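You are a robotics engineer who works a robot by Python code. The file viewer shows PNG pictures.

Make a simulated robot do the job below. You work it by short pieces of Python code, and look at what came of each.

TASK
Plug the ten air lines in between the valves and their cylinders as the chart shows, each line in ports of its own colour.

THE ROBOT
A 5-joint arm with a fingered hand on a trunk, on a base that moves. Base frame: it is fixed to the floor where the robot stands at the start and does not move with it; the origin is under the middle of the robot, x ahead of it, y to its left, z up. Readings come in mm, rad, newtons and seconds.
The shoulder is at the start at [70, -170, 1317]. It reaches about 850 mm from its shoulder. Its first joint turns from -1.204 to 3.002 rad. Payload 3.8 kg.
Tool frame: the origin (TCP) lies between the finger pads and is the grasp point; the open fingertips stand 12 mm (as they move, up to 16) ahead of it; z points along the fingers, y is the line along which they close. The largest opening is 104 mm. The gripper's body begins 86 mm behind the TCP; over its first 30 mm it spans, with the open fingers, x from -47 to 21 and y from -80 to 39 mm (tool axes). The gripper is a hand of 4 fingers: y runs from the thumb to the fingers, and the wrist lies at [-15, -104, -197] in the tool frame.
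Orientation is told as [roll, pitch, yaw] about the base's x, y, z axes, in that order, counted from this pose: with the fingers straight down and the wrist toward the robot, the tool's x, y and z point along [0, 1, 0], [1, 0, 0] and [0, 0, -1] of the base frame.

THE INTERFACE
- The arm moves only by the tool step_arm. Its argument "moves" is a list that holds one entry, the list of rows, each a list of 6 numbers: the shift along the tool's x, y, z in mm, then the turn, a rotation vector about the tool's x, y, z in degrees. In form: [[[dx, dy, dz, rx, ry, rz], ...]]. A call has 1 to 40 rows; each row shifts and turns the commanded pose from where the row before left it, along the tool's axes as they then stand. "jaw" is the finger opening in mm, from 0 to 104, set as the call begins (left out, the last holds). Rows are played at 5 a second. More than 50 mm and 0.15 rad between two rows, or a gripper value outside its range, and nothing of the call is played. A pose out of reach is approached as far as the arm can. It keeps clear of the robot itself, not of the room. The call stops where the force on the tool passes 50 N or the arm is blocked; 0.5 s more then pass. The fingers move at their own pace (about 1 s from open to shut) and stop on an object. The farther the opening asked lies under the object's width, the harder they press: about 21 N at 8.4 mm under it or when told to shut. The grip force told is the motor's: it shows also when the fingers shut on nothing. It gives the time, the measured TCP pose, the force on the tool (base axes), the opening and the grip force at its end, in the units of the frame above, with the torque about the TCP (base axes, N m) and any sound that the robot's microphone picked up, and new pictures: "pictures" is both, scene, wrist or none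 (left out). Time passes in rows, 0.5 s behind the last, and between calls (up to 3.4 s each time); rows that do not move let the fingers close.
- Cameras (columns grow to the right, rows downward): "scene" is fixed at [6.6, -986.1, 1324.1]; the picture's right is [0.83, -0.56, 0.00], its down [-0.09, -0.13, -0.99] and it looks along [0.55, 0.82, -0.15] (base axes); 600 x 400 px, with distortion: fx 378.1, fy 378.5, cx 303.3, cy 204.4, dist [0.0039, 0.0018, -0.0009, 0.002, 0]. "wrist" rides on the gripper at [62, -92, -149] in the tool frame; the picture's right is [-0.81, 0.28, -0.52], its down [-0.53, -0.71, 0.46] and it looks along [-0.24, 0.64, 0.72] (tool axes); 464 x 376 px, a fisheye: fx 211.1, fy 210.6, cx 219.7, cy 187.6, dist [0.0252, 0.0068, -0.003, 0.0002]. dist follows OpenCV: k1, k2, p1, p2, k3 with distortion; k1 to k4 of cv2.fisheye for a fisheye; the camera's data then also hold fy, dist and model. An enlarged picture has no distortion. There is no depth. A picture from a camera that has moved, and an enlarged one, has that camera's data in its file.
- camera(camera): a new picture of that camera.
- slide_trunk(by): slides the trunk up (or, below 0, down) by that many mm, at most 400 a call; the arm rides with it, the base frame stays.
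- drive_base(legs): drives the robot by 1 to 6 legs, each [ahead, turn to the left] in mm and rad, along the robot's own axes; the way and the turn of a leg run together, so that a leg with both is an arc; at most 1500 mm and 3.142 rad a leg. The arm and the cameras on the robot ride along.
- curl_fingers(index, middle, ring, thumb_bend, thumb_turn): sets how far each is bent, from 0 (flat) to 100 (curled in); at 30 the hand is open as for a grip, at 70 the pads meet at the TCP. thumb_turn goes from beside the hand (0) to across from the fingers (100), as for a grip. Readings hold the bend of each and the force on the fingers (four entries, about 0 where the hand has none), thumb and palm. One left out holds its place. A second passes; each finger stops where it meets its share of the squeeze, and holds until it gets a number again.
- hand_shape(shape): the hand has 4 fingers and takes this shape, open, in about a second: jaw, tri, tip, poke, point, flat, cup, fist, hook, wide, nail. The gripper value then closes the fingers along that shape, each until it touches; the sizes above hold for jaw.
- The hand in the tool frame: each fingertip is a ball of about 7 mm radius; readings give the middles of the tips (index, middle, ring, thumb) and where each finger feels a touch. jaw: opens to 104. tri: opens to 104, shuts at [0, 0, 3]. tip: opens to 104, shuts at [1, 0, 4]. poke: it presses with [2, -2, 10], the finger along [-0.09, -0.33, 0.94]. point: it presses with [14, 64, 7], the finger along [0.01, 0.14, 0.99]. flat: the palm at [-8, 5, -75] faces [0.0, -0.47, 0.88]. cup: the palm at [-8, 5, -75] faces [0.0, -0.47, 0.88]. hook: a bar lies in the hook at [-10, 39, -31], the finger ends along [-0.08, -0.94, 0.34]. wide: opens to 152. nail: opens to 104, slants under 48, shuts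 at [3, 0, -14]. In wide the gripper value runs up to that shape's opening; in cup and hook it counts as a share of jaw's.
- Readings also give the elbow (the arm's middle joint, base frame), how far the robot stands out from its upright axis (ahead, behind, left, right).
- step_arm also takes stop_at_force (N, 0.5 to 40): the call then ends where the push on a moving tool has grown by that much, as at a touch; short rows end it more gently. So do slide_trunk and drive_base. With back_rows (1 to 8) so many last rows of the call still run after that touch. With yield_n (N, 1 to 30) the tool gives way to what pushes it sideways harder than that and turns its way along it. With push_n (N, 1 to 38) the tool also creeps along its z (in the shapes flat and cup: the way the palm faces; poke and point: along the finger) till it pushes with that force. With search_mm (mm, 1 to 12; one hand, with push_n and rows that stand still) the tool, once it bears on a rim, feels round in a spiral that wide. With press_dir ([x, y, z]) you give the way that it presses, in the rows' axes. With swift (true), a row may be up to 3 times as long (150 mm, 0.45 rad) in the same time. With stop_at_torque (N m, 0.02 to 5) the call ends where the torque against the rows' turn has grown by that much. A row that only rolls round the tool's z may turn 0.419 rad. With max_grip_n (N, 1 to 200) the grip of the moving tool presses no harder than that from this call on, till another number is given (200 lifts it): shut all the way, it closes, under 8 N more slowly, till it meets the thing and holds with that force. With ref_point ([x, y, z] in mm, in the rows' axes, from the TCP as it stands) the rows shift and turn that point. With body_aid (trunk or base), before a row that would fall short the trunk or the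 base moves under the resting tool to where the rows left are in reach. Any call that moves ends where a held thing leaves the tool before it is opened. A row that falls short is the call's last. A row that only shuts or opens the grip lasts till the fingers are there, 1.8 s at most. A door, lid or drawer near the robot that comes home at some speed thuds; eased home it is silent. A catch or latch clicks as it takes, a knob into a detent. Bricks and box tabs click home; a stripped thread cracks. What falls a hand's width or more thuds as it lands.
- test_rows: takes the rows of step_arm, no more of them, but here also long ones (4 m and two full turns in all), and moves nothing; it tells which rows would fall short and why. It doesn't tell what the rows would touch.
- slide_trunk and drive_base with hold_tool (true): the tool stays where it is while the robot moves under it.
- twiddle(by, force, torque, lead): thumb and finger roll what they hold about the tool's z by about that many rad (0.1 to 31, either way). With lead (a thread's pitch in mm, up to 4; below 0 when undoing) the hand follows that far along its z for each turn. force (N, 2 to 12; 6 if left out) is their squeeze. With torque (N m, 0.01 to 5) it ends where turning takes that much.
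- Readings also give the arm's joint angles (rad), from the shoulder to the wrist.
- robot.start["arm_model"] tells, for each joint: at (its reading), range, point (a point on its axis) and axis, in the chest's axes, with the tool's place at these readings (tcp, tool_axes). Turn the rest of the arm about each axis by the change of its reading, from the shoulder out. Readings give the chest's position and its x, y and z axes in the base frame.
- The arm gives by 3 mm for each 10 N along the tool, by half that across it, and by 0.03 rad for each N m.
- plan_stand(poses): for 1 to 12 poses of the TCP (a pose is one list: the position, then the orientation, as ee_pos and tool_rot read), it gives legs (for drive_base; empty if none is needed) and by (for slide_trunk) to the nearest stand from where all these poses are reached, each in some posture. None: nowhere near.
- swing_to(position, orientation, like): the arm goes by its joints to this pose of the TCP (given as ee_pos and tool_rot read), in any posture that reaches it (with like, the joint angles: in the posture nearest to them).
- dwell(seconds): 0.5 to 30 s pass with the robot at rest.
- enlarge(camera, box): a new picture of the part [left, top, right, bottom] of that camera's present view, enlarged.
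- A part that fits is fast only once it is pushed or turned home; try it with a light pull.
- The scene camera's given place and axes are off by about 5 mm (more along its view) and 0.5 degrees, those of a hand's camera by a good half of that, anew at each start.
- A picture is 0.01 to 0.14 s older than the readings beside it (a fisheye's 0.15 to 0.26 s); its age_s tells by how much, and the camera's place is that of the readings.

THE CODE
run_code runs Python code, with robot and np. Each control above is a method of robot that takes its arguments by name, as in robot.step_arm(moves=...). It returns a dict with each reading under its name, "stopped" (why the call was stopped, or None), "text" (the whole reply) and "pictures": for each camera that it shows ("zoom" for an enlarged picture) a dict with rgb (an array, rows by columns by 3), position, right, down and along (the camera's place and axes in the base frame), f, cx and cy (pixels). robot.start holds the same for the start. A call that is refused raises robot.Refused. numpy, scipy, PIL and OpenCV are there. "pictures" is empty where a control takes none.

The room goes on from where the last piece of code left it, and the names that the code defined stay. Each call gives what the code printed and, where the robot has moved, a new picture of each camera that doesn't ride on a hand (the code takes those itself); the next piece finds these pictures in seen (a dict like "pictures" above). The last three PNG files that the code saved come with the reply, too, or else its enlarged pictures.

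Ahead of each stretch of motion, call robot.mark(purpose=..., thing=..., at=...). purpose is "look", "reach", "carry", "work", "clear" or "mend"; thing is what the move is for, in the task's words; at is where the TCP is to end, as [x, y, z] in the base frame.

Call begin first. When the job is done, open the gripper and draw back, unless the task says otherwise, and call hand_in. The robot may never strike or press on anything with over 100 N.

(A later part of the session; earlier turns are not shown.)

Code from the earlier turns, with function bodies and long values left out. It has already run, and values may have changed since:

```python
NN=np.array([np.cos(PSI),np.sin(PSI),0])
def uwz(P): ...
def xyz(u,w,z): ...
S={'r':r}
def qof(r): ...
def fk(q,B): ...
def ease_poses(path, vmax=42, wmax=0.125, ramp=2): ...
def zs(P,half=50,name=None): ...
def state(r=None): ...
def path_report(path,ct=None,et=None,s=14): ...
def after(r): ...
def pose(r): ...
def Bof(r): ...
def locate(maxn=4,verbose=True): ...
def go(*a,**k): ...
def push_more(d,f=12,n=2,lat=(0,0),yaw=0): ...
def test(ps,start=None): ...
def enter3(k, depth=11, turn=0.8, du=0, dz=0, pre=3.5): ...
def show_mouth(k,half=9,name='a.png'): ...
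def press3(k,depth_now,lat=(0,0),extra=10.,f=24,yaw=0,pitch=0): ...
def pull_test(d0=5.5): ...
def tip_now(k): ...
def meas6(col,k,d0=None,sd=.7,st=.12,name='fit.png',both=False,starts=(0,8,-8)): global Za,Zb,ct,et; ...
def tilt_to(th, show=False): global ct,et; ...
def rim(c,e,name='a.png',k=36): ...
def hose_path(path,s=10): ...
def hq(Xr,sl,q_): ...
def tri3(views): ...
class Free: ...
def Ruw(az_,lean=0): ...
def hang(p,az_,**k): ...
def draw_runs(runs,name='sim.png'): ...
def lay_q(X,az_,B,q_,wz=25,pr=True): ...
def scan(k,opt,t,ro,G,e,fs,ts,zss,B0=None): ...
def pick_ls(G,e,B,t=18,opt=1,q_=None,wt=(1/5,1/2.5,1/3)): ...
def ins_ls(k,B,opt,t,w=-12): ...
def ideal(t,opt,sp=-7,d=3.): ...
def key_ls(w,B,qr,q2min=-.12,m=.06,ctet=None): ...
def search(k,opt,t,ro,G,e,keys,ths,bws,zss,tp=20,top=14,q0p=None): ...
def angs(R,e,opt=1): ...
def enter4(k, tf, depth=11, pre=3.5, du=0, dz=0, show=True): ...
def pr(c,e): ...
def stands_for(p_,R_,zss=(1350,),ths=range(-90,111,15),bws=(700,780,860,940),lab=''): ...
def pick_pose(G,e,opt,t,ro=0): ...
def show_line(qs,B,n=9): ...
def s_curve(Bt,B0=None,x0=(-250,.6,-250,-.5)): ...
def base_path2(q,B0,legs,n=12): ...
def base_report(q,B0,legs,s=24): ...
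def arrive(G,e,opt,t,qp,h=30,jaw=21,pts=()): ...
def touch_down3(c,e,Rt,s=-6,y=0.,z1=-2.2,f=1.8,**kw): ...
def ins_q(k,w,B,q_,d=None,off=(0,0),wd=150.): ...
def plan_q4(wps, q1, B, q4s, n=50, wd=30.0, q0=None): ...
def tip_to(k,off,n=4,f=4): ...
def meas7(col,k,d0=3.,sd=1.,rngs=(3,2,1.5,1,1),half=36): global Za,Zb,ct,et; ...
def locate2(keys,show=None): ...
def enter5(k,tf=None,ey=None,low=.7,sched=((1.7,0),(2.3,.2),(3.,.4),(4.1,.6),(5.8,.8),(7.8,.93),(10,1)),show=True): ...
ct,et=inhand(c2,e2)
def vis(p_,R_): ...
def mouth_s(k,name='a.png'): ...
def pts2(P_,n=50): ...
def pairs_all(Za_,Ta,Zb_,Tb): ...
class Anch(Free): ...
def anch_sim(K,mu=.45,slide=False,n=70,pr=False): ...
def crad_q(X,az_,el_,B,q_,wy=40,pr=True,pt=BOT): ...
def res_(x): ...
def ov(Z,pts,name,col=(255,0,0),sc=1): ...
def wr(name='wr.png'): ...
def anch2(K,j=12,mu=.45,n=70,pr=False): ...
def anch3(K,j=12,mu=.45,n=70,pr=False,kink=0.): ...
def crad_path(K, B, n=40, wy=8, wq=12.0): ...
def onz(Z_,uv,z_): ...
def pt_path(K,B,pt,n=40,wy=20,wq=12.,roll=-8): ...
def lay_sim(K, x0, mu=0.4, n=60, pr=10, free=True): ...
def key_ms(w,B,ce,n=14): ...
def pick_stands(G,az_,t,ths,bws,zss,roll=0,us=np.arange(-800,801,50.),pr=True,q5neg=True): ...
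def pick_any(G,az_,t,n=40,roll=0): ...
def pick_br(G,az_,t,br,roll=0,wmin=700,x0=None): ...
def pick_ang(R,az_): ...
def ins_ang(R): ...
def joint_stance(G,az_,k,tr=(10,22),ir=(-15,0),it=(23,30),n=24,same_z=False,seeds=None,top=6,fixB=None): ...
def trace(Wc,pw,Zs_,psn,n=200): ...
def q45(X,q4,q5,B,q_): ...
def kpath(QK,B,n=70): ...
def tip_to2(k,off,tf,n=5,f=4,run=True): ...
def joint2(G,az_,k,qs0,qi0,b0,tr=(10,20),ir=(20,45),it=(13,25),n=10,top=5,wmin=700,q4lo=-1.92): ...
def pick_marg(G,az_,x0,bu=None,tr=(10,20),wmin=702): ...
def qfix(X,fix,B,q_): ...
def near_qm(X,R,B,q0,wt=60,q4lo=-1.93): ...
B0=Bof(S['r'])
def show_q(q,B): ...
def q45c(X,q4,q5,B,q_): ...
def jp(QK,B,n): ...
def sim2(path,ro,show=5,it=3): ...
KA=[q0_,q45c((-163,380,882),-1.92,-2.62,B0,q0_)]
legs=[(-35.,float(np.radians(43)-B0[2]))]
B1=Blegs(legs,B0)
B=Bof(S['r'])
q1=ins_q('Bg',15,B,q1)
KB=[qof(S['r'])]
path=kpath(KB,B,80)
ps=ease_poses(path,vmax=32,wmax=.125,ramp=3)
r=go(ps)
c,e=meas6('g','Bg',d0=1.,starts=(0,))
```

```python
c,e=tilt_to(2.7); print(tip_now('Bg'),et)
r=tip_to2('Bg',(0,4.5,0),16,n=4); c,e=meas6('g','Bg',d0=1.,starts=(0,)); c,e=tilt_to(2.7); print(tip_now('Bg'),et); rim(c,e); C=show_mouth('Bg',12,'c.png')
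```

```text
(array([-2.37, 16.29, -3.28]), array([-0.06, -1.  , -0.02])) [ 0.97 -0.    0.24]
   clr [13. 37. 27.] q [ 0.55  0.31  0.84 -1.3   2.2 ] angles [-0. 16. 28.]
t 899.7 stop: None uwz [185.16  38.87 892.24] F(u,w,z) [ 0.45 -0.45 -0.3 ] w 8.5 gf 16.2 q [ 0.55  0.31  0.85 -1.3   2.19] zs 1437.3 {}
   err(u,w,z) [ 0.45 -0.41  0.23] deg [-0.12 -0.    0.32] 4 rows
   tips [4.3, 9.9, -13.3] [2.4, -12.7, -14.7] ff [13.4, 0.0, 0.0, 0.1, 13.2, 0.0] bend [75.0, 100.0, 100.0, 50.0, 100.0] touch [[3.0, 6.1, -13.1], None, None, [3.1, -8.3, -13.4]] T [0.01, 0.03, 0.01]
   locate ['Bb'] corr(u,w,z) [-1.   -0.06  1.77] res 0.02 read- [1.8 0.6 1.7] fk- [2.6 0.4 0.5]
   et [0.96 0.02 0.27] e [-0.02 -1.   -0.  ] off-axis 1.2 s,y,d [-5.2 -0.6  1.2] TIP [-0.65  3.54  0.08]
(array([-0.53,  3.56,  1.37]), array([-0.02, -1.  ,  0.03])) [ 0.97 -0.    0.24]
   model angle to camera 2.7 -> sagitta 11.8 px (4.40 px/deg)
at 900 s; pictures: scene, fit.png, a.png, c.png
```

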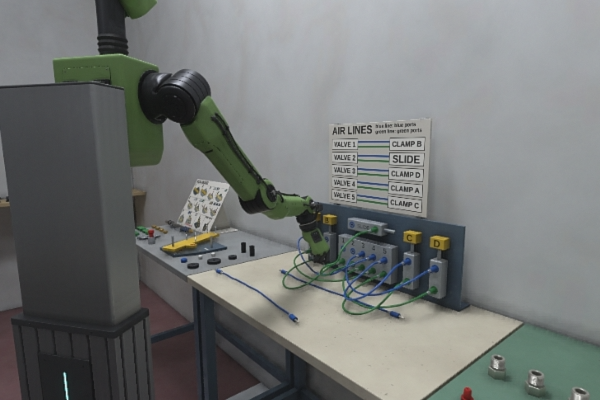

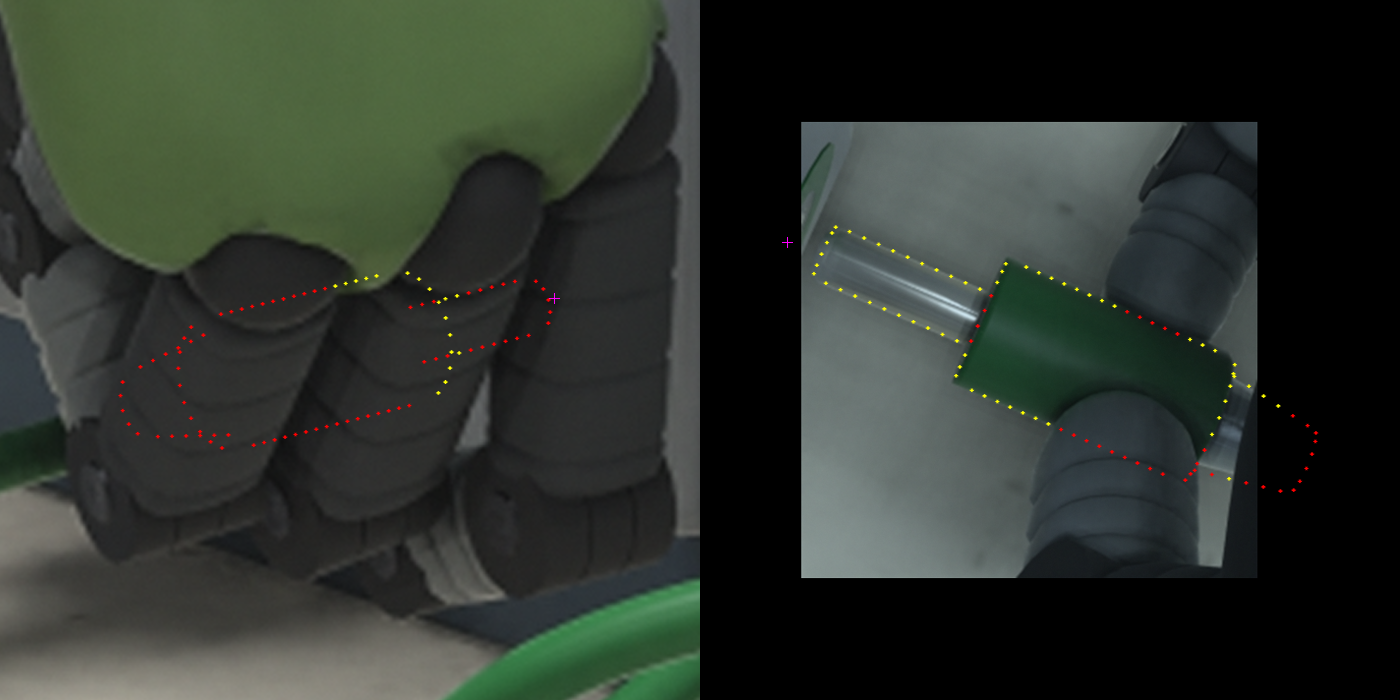

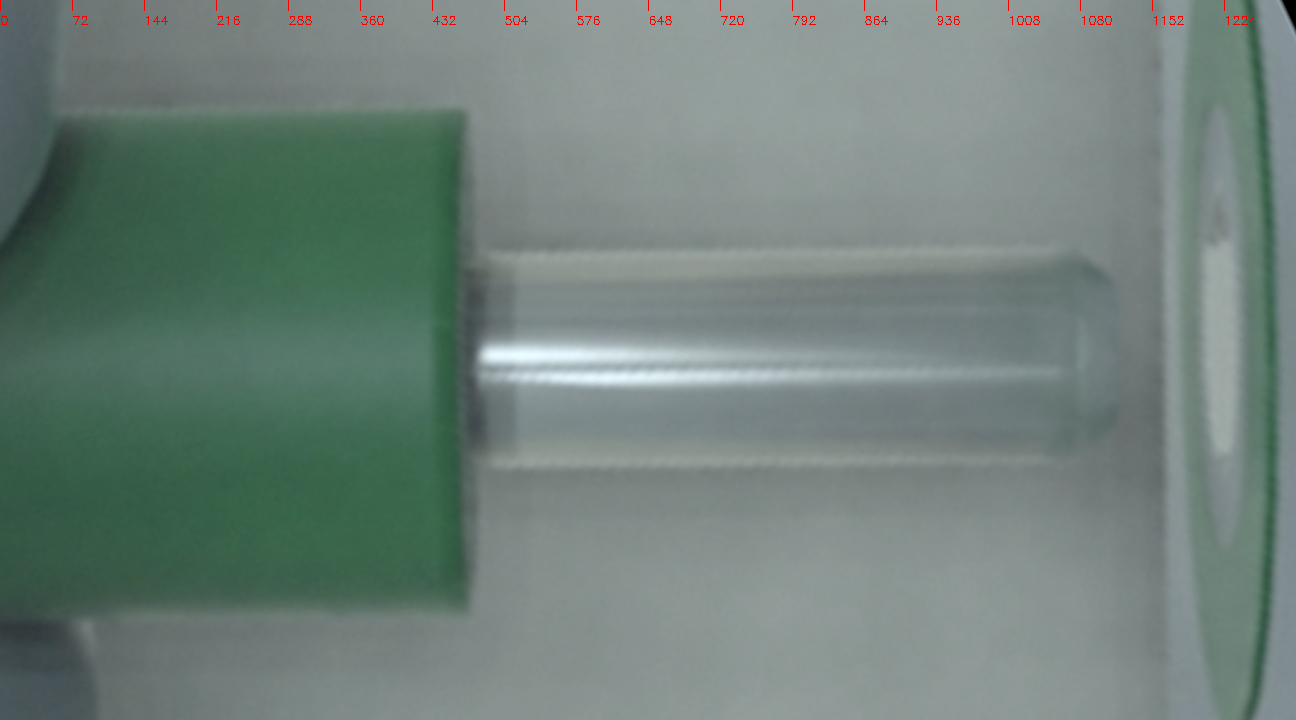

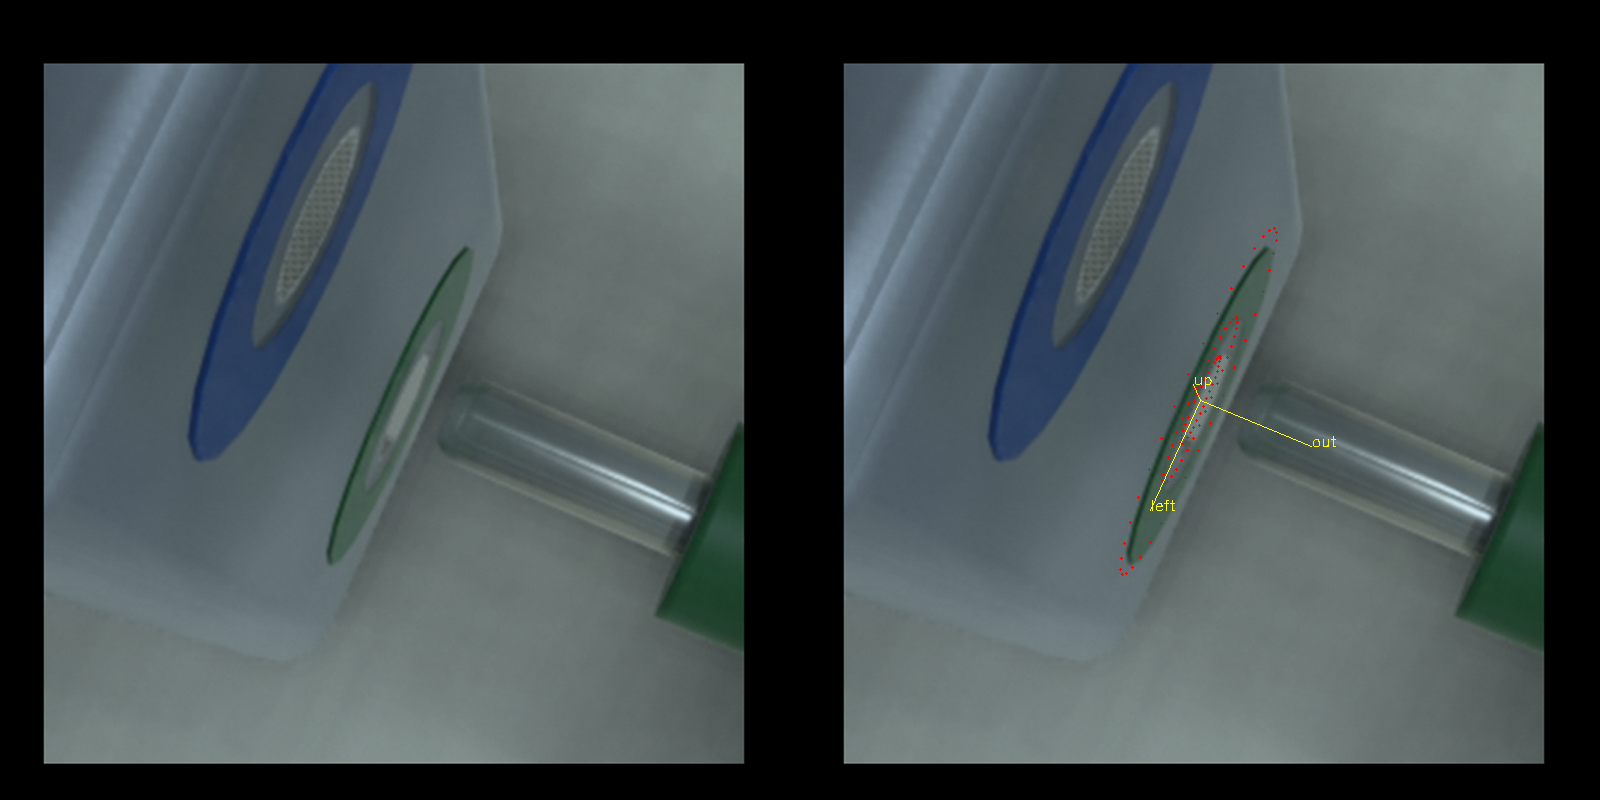

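```python
robot.mark(purpose='work',thing='green plug into the green port of clamp B',at=[float(x) for x in pose(S['r'])[0]+NN*22])
ps=enter3('Bg',turn=0,du=-.35,dz=-.3,pre=2.5); r=go(ps,stop_at_force=4.5); state(); print(tip_now('Bg')); C=show_mouth('Bg',12,'a.png')
```

```text
end q [ 0.62  0.32  0.72 -1.24  2.17] clr [ 9. 38. 23.] (27, 1, 3) hand tilt 15.7
t 902.0 stop: stopped in row 7: the force on the tool changed by as much as was asked; the commanded pose now lies on the row's line, as far along as the tool got uwz [187.46  28.17 892.8 ] F(u,w,z) [0.76 1.43 0.4 ] w 8.3 gf 16.2 q [ 0.6   0.31  0.75 -1.26  2.18] zs 1436.4 {}
   err(u,w,z) [ 3.35  3.8  -1.07] deg [ 0.   -0.02 -0.08] 7 rows
   tips [4.3, 9.9, -13.3] [1.6, -13.6, -15.6] ff [13.4, 0.0, 0.1, 0.0, 13.3, 0.1] bend [75.0, 100.0, 100.0, 50.0, 100.0] touch [[2.8, 6.3, -13.0], None, None, [2.0, -8.5, -14.0]] T [-0.01, -0.02, 0.01]
(array([ 2.73, -7.16,  0.11]), array([-0.02, -1.  ,  0.03]))
at 902 s; pictures: scene, a.png
```

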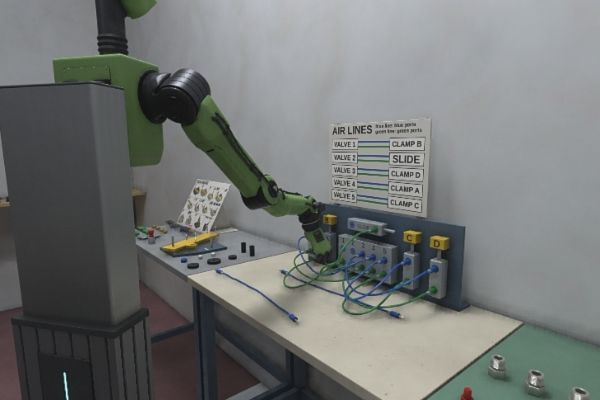

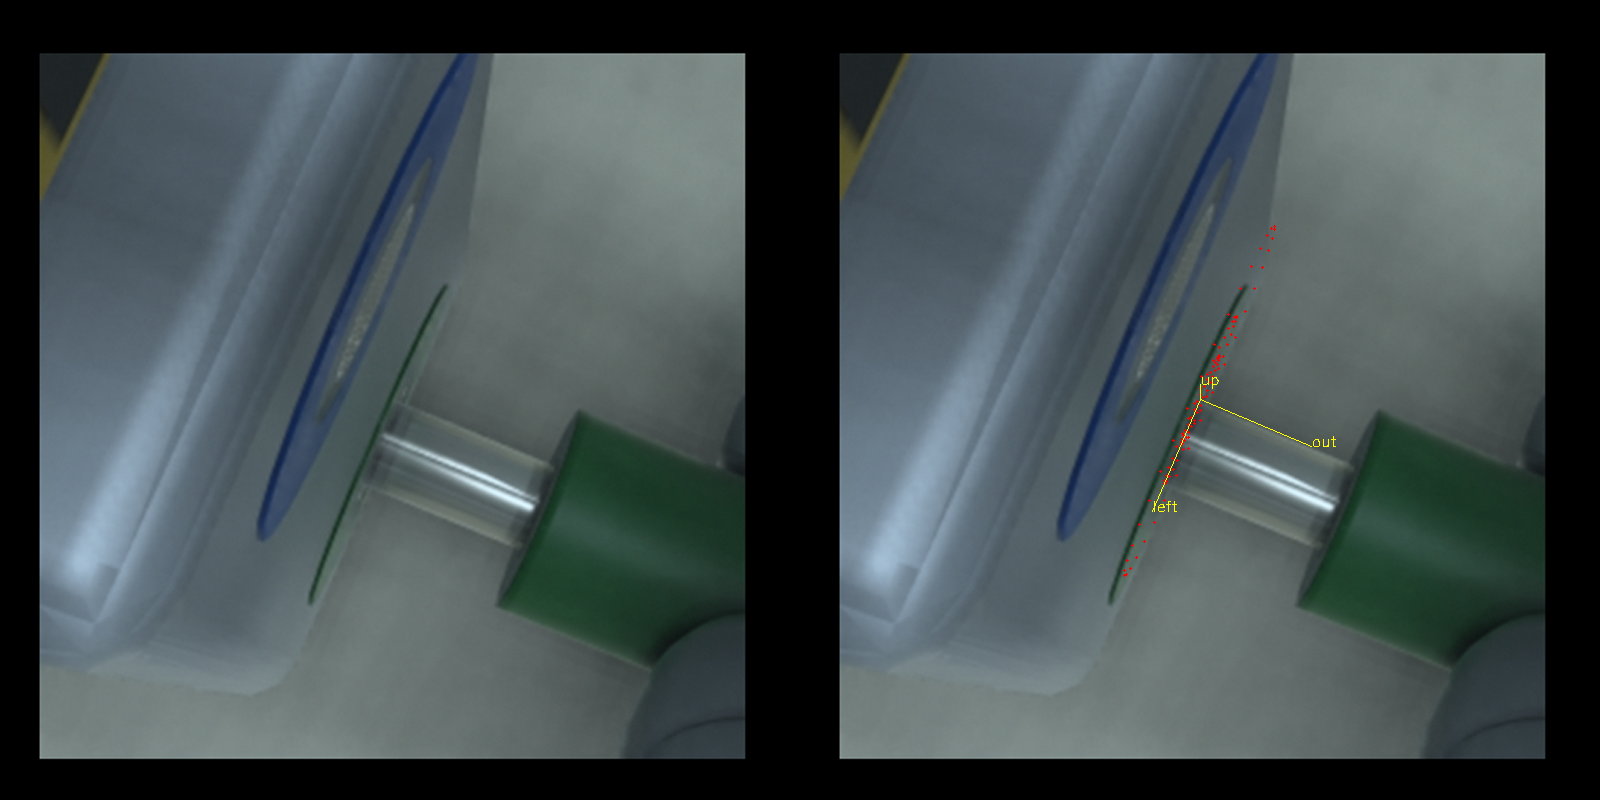

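```python
r=press3('Bg',7.3,(0,0),extra=9,pitch=2.5); C=show_mouth('Bg',12,'a.png')
if r.get('heard')=='snap': r=pull_test(); C=show_mouth('Bg',12,'c.png'); Z=zs(xyz(140,130,920),70,'b.png')
```

```text
end q [ 0.67  0.32  0.62 -1.14  2.16] clr [ 8. 37. 25.] (1, 1, 4) hand tilt 17.6
t 903.6 stop: None uwz [188.08  18.68 892.57] F(u,w,z) [-1.29 19.36  4.1 ] w 8.1 gf 20.6 q [ 0.64  0.32  0.67 -1.17  2.18] zs 1437.1 {}
   err(u,w,z) [ 0.35 10.95 -0.42] deg [-0.13  0.06 -0.44] 6 rows
   tips [4.3, 9.9, -13.3] [-1.4, -12.2, -15.8] ff [20.1, 0.0, 0.0, 0.0, 22.4, 0.1] bend [75.0, 100.0, 100.0, 50.0, 100.0] touch [[3.2, 6.6, -13.1], None, None, [-0.9, -6.8, -15.3]] T [0.0, -0.19, -0.18]
None
at 904 s; pictures: scene, a.png
```

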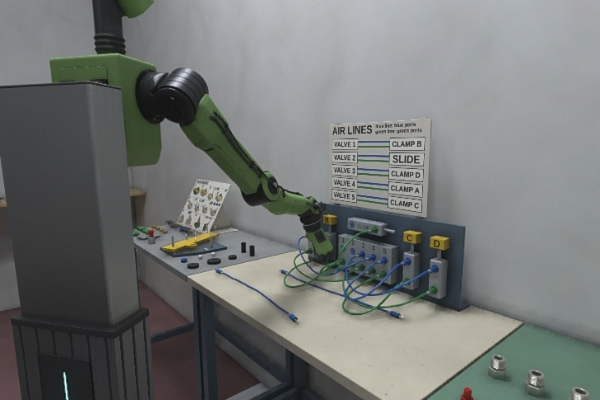

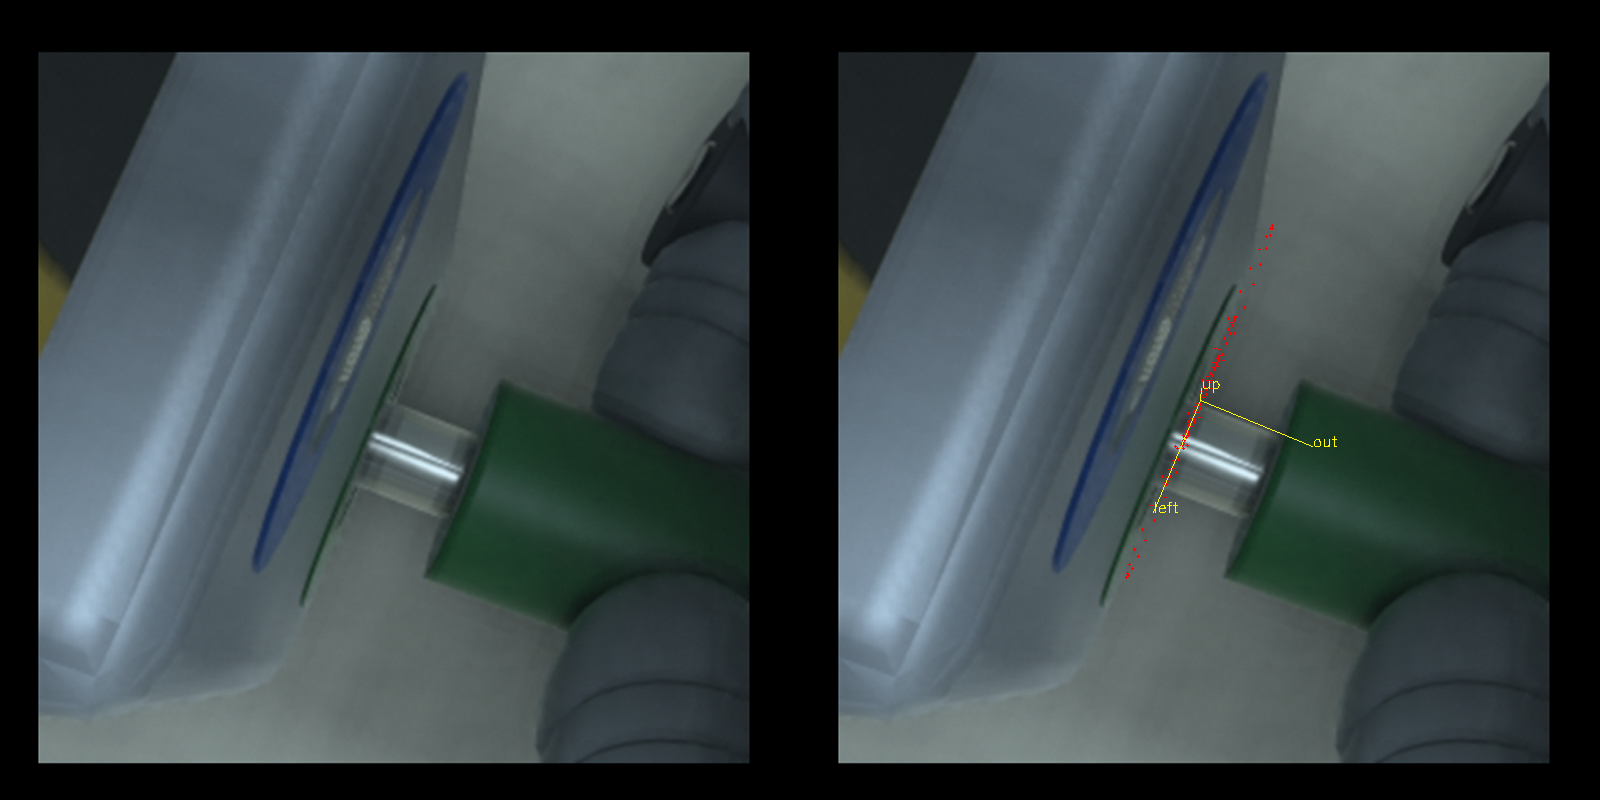

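```python
r=push_more(2.5,f=12,n=3,lat=(0,1.8)); C=show_mouth('Bg',12,'a.png')
```

```text
clr [10. 38. 25.]
t 904.6 stop: None uwz [185.72  15.2  893.71] F(u,w,z) [-0.01 20.93  2.7 ] w 8.2 gf 21.0 q [ 0.65  0.32  0.65 -1.17  2.17] zs 1436.7 {}
   err(u,w,z) [-2.34 -0.97 -0.65] deg [-0.26  0.45  0.08] 3 rows
   tips [4.3, 9.9, -13.3] [-1.7, -11.7, -17.5] ff [19.6, 0.0, 0.1, 0.1, 21.5, 0.0] bend [75.0, 100.0, 100.0, 50.0, 100.0] touch [[2.8, 5.8, -12.9], None, None, [-2.1, -7.4, -14.7]] T [0.01, -0.17, -0.23]
None
at 905 s; pictures: scene, a.png
```

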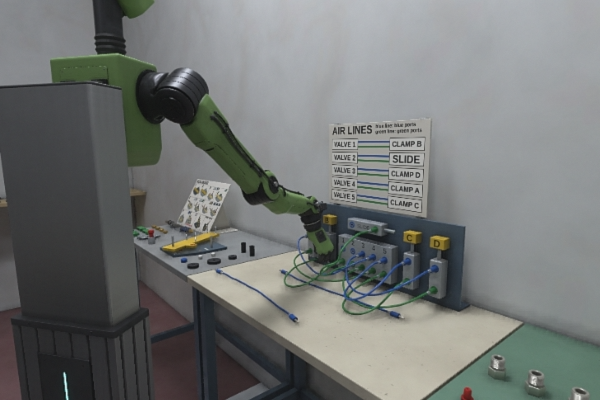

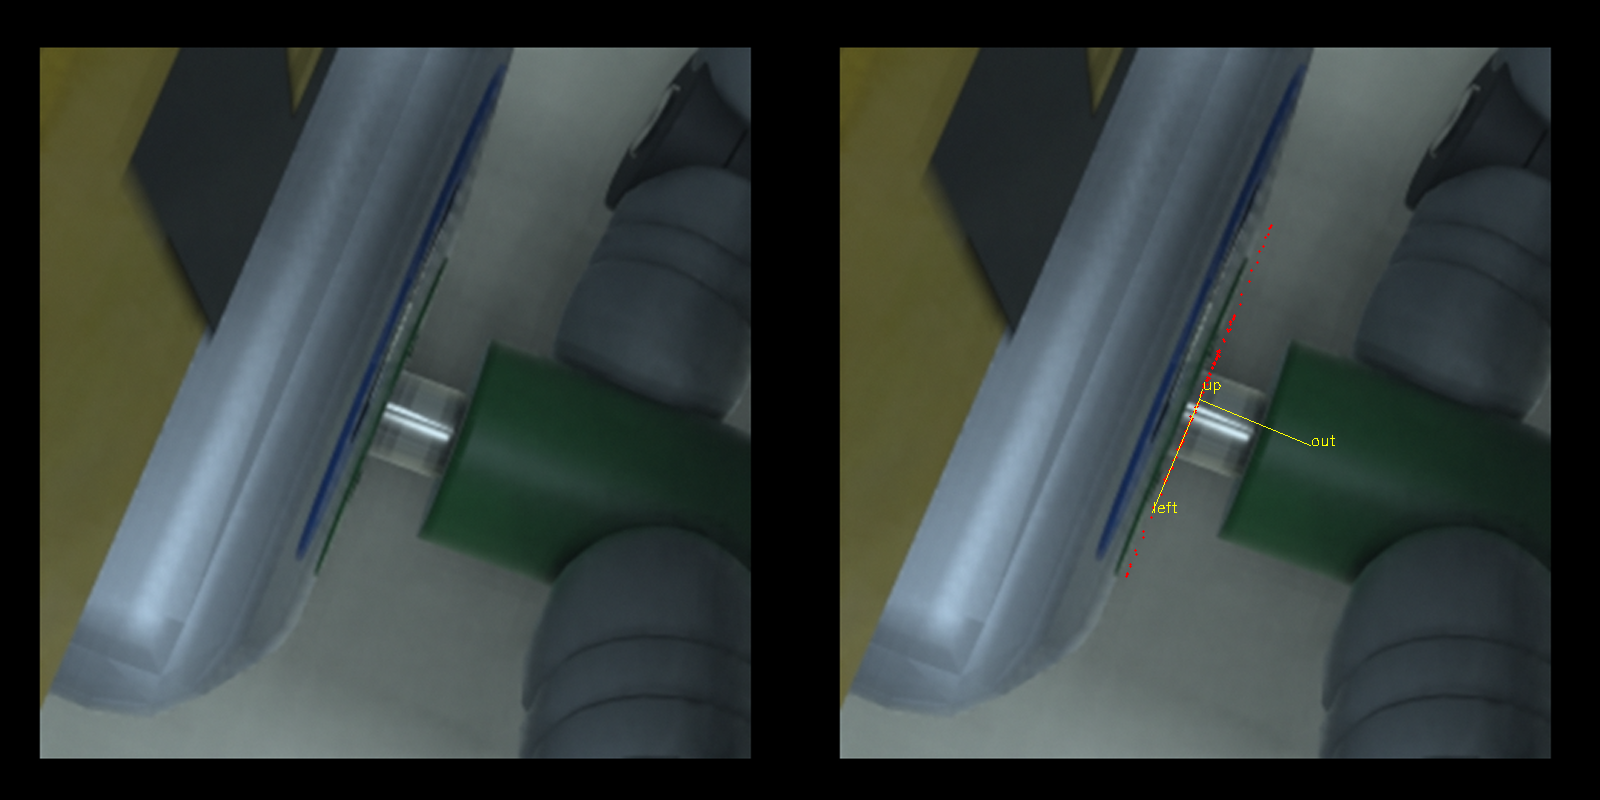

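```python
r=push_more(3.5,f=10,n=3,lat=(.6,1.6)); C=show_mouth('Bg',12,'a.png')
```

```text
clr [ 6. 39. 24.]
t 905.6 stop: None uwz [186.82  11.94 894.46] F(u,w,z) [-0.38 17.65  1.5 ] w 8.1 gf 21.1 q [ 0.65  0.32  0.65 -1.15  2.17] zs 1437.1 {'heard': 'snap'}
   err(u,w,z) [ 0.47  0.23 -0.87] deg [ 0.21 -0.39  0.06] 3 rows
   tips [4.3, 9.9, -13.3] [-1.1, -11.6, -16.3] ff [19.8, 0.1, 0.0, 0.0, 20.3, 0.0] bend [74.0, 100.0, 100.0, 50.0, 100.0] touch [[3.8, 6.0, -12.0], None, None, [-1.2, -7.3, -14.5]] T [-0.02, -0.14, -0.21]
snap
at 906 s; pictures: scene, a.png
```

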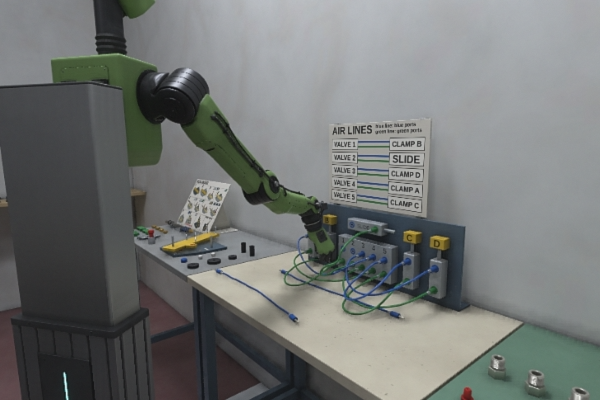

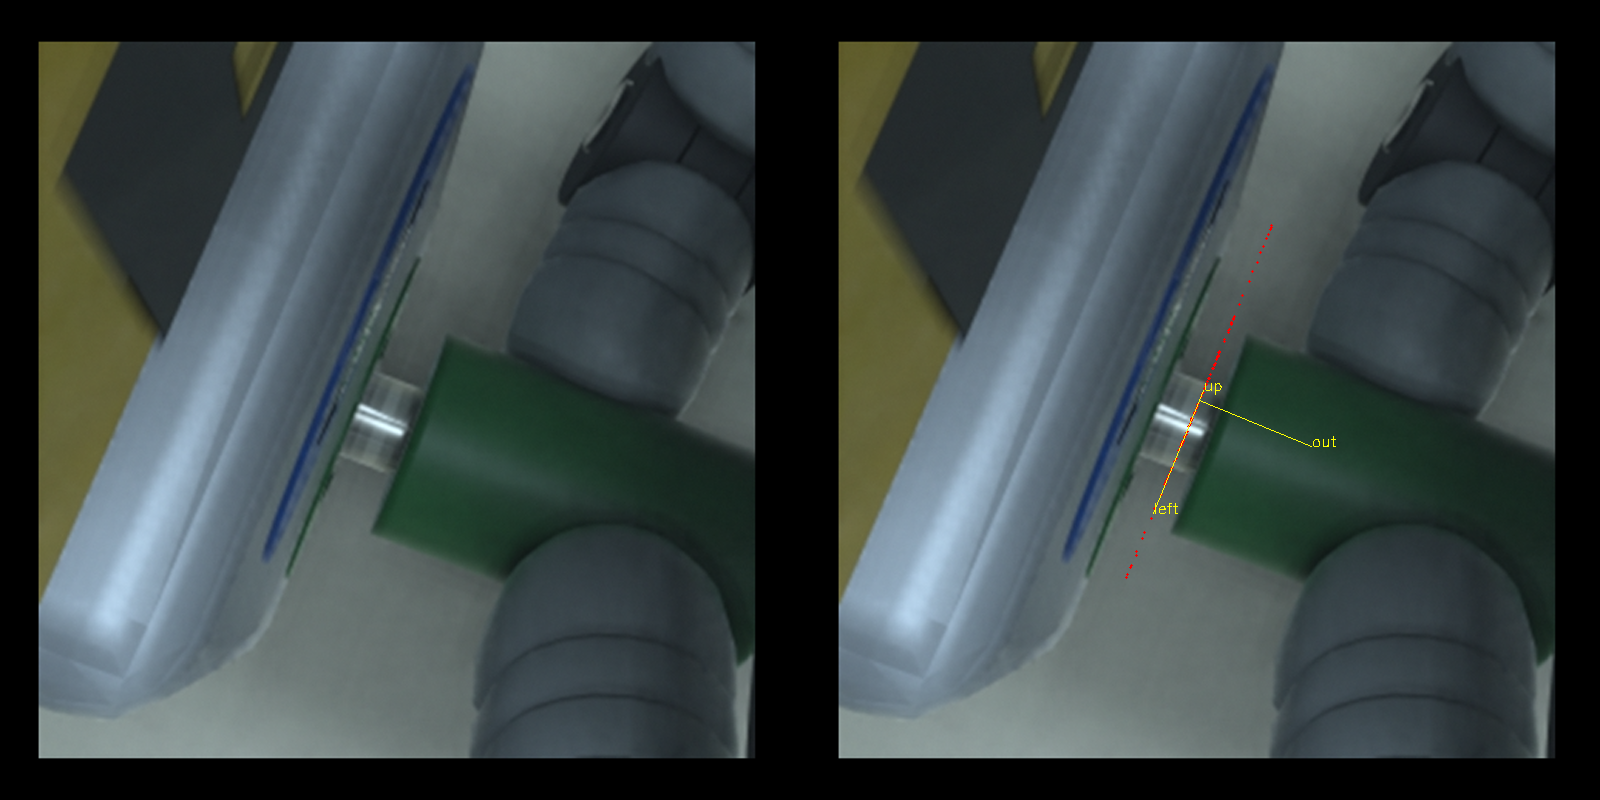

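```python
C=show_mouth('Bg',12,'a.png')
```

```text
at 906 s; pictures: a.png
```

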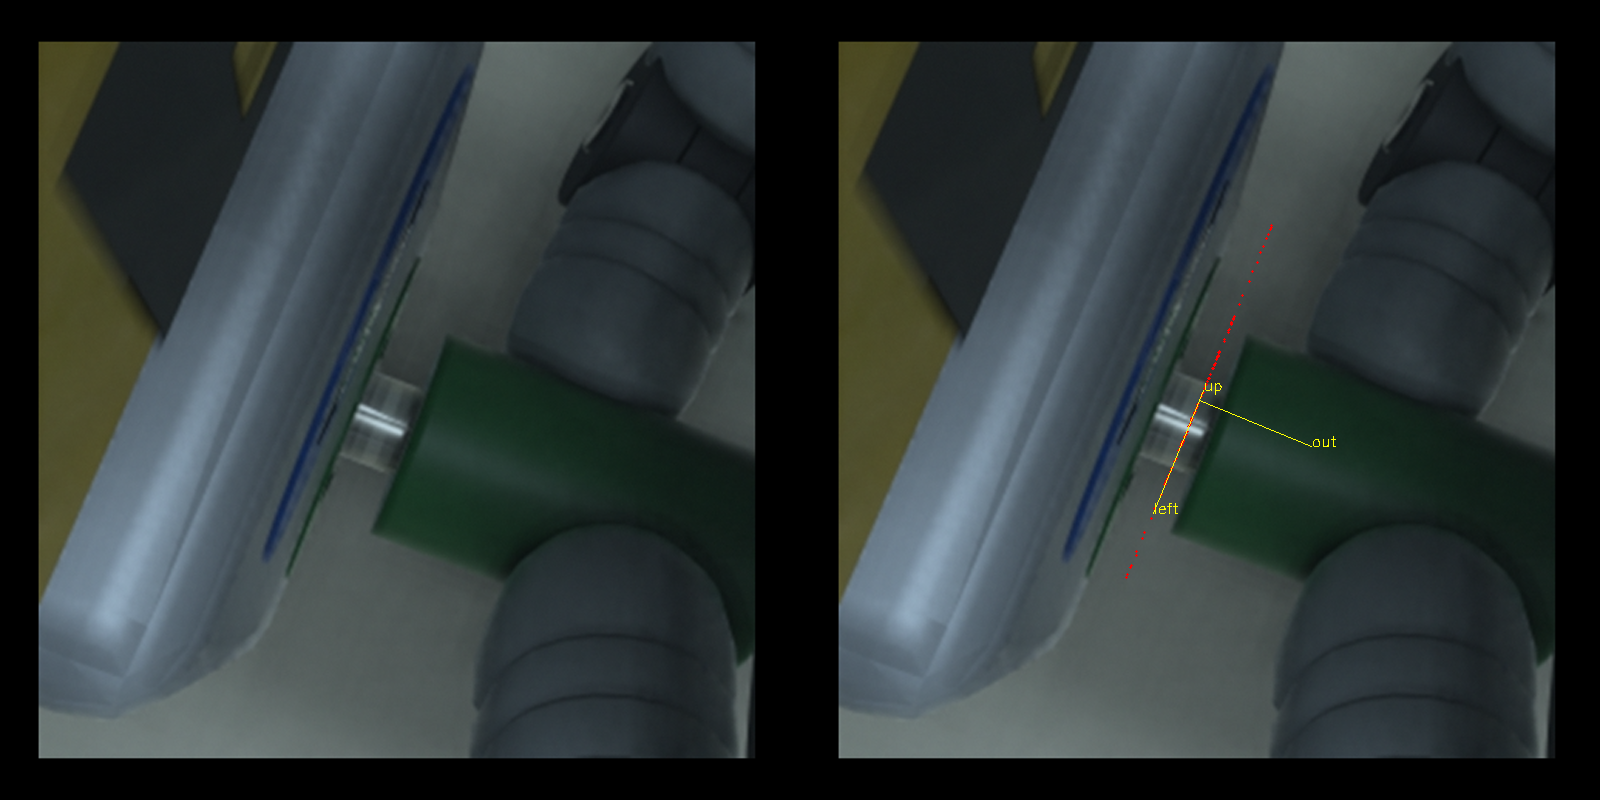

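```python
r=after(robot.dwell(seconds=.5)); C=show_mouth('Bg',12,'a.png')
```

```text
t 906.1 stop: None uwz [186.8   12.08 894.55] F(u,w,z) [-0.69 15.67  0.5 ] w 8.0 gf 21.2 q [ 0.65  0.32  0.65 -1.15  2.17] zs 1437.3 {}
   B [115.654, 7.971, 0.733, 1436.761]
at 906 s; pictures: scene, a.png
```

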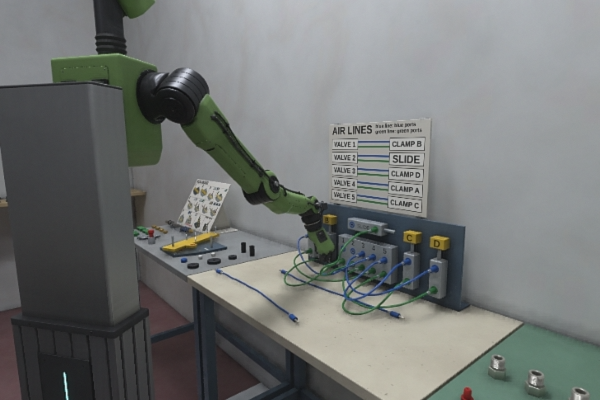

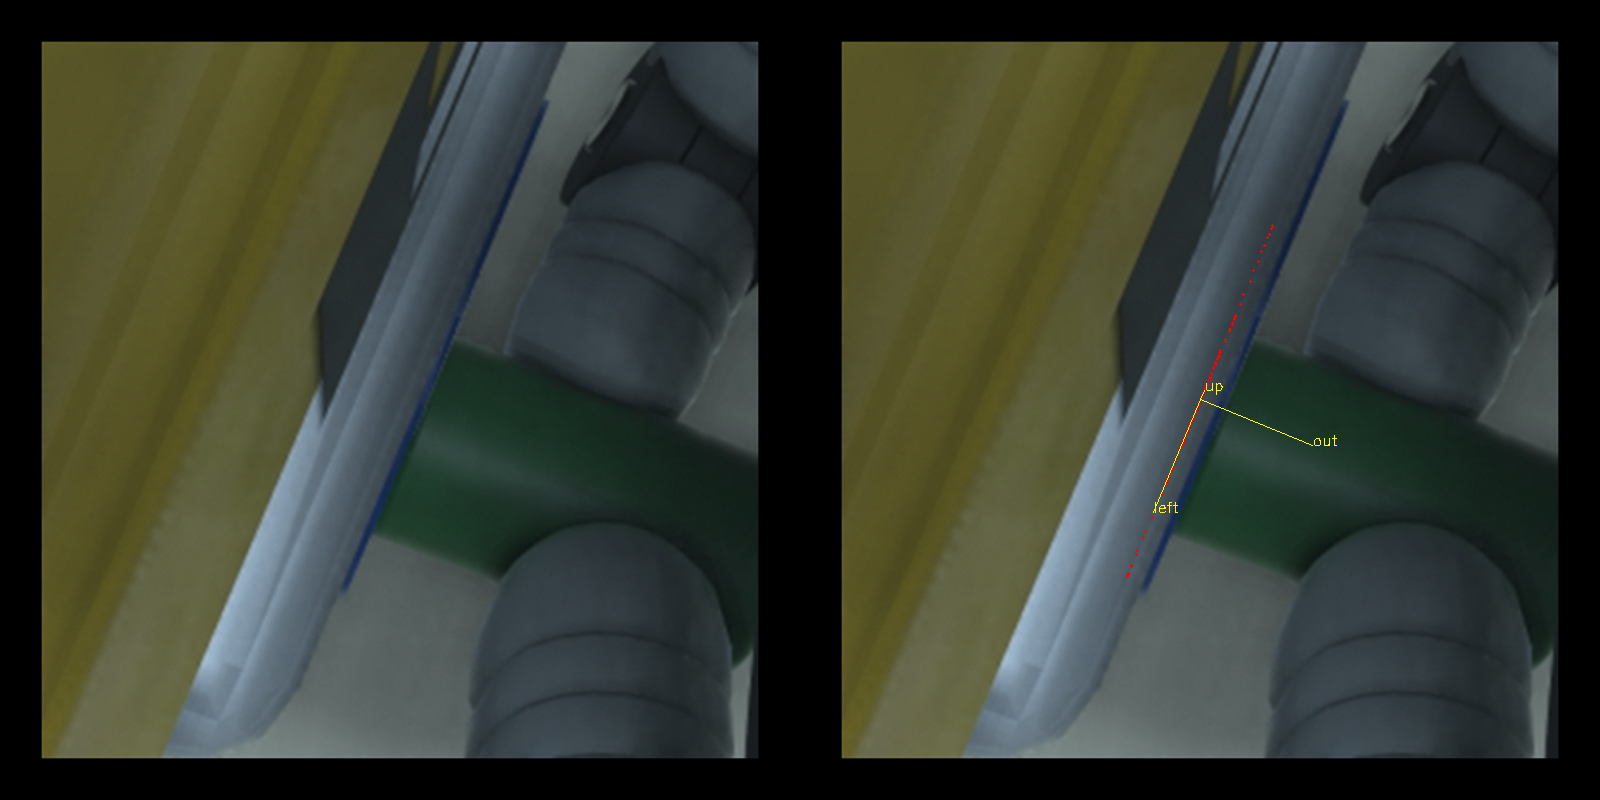

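```python
import inspect
robot.mark(purpose="work",thing="green air line plug in Clamp B (light pull check)",at=[float(x) for x in pose(S['r'])[0]])
r=pull_test(); print(r['stopped'], r['contact_force'], np.array(r['contact_force'])@NN)
show_mouth('Bg')
```

```text
t 906.9 stop: None uwz [186.42  13.66 895.08] F(u,w,z) [-1.   -3.61 -2.5 ] w 7.1 gf 20.6 q [ 0.6   0.32  0.75 -1.2   2.19] zs 1437.1 {}
   err(u,w,z) [ -0.08 -11.71   0.43] deg [ 0.22 -0.23 -0.09] 3 rows
   tips [4.5, 11.0, -13.2] [0.6, -12.0, -15.6] ff [20.0, 0.0, 0.1, 0.0, 17.1, 0.0] bend [74.0, 100.0, 100.0, 50.0, 100.0] touch [[5.1, 7.2, -10.4], None, None, [1.2, -7.4, -15.4]] T [0.02, 0.08, -0.01]
   locate [] corr(u,w,z) [ 0.28 -1.52  2.21] res None read- [1.  0.6 0.5] fk- [ 0.5 -0.2  1.7]
None [3.7, -0.6, -2.5] 3.6123569539453504
at 907 s; pictures: scene, a.png
```

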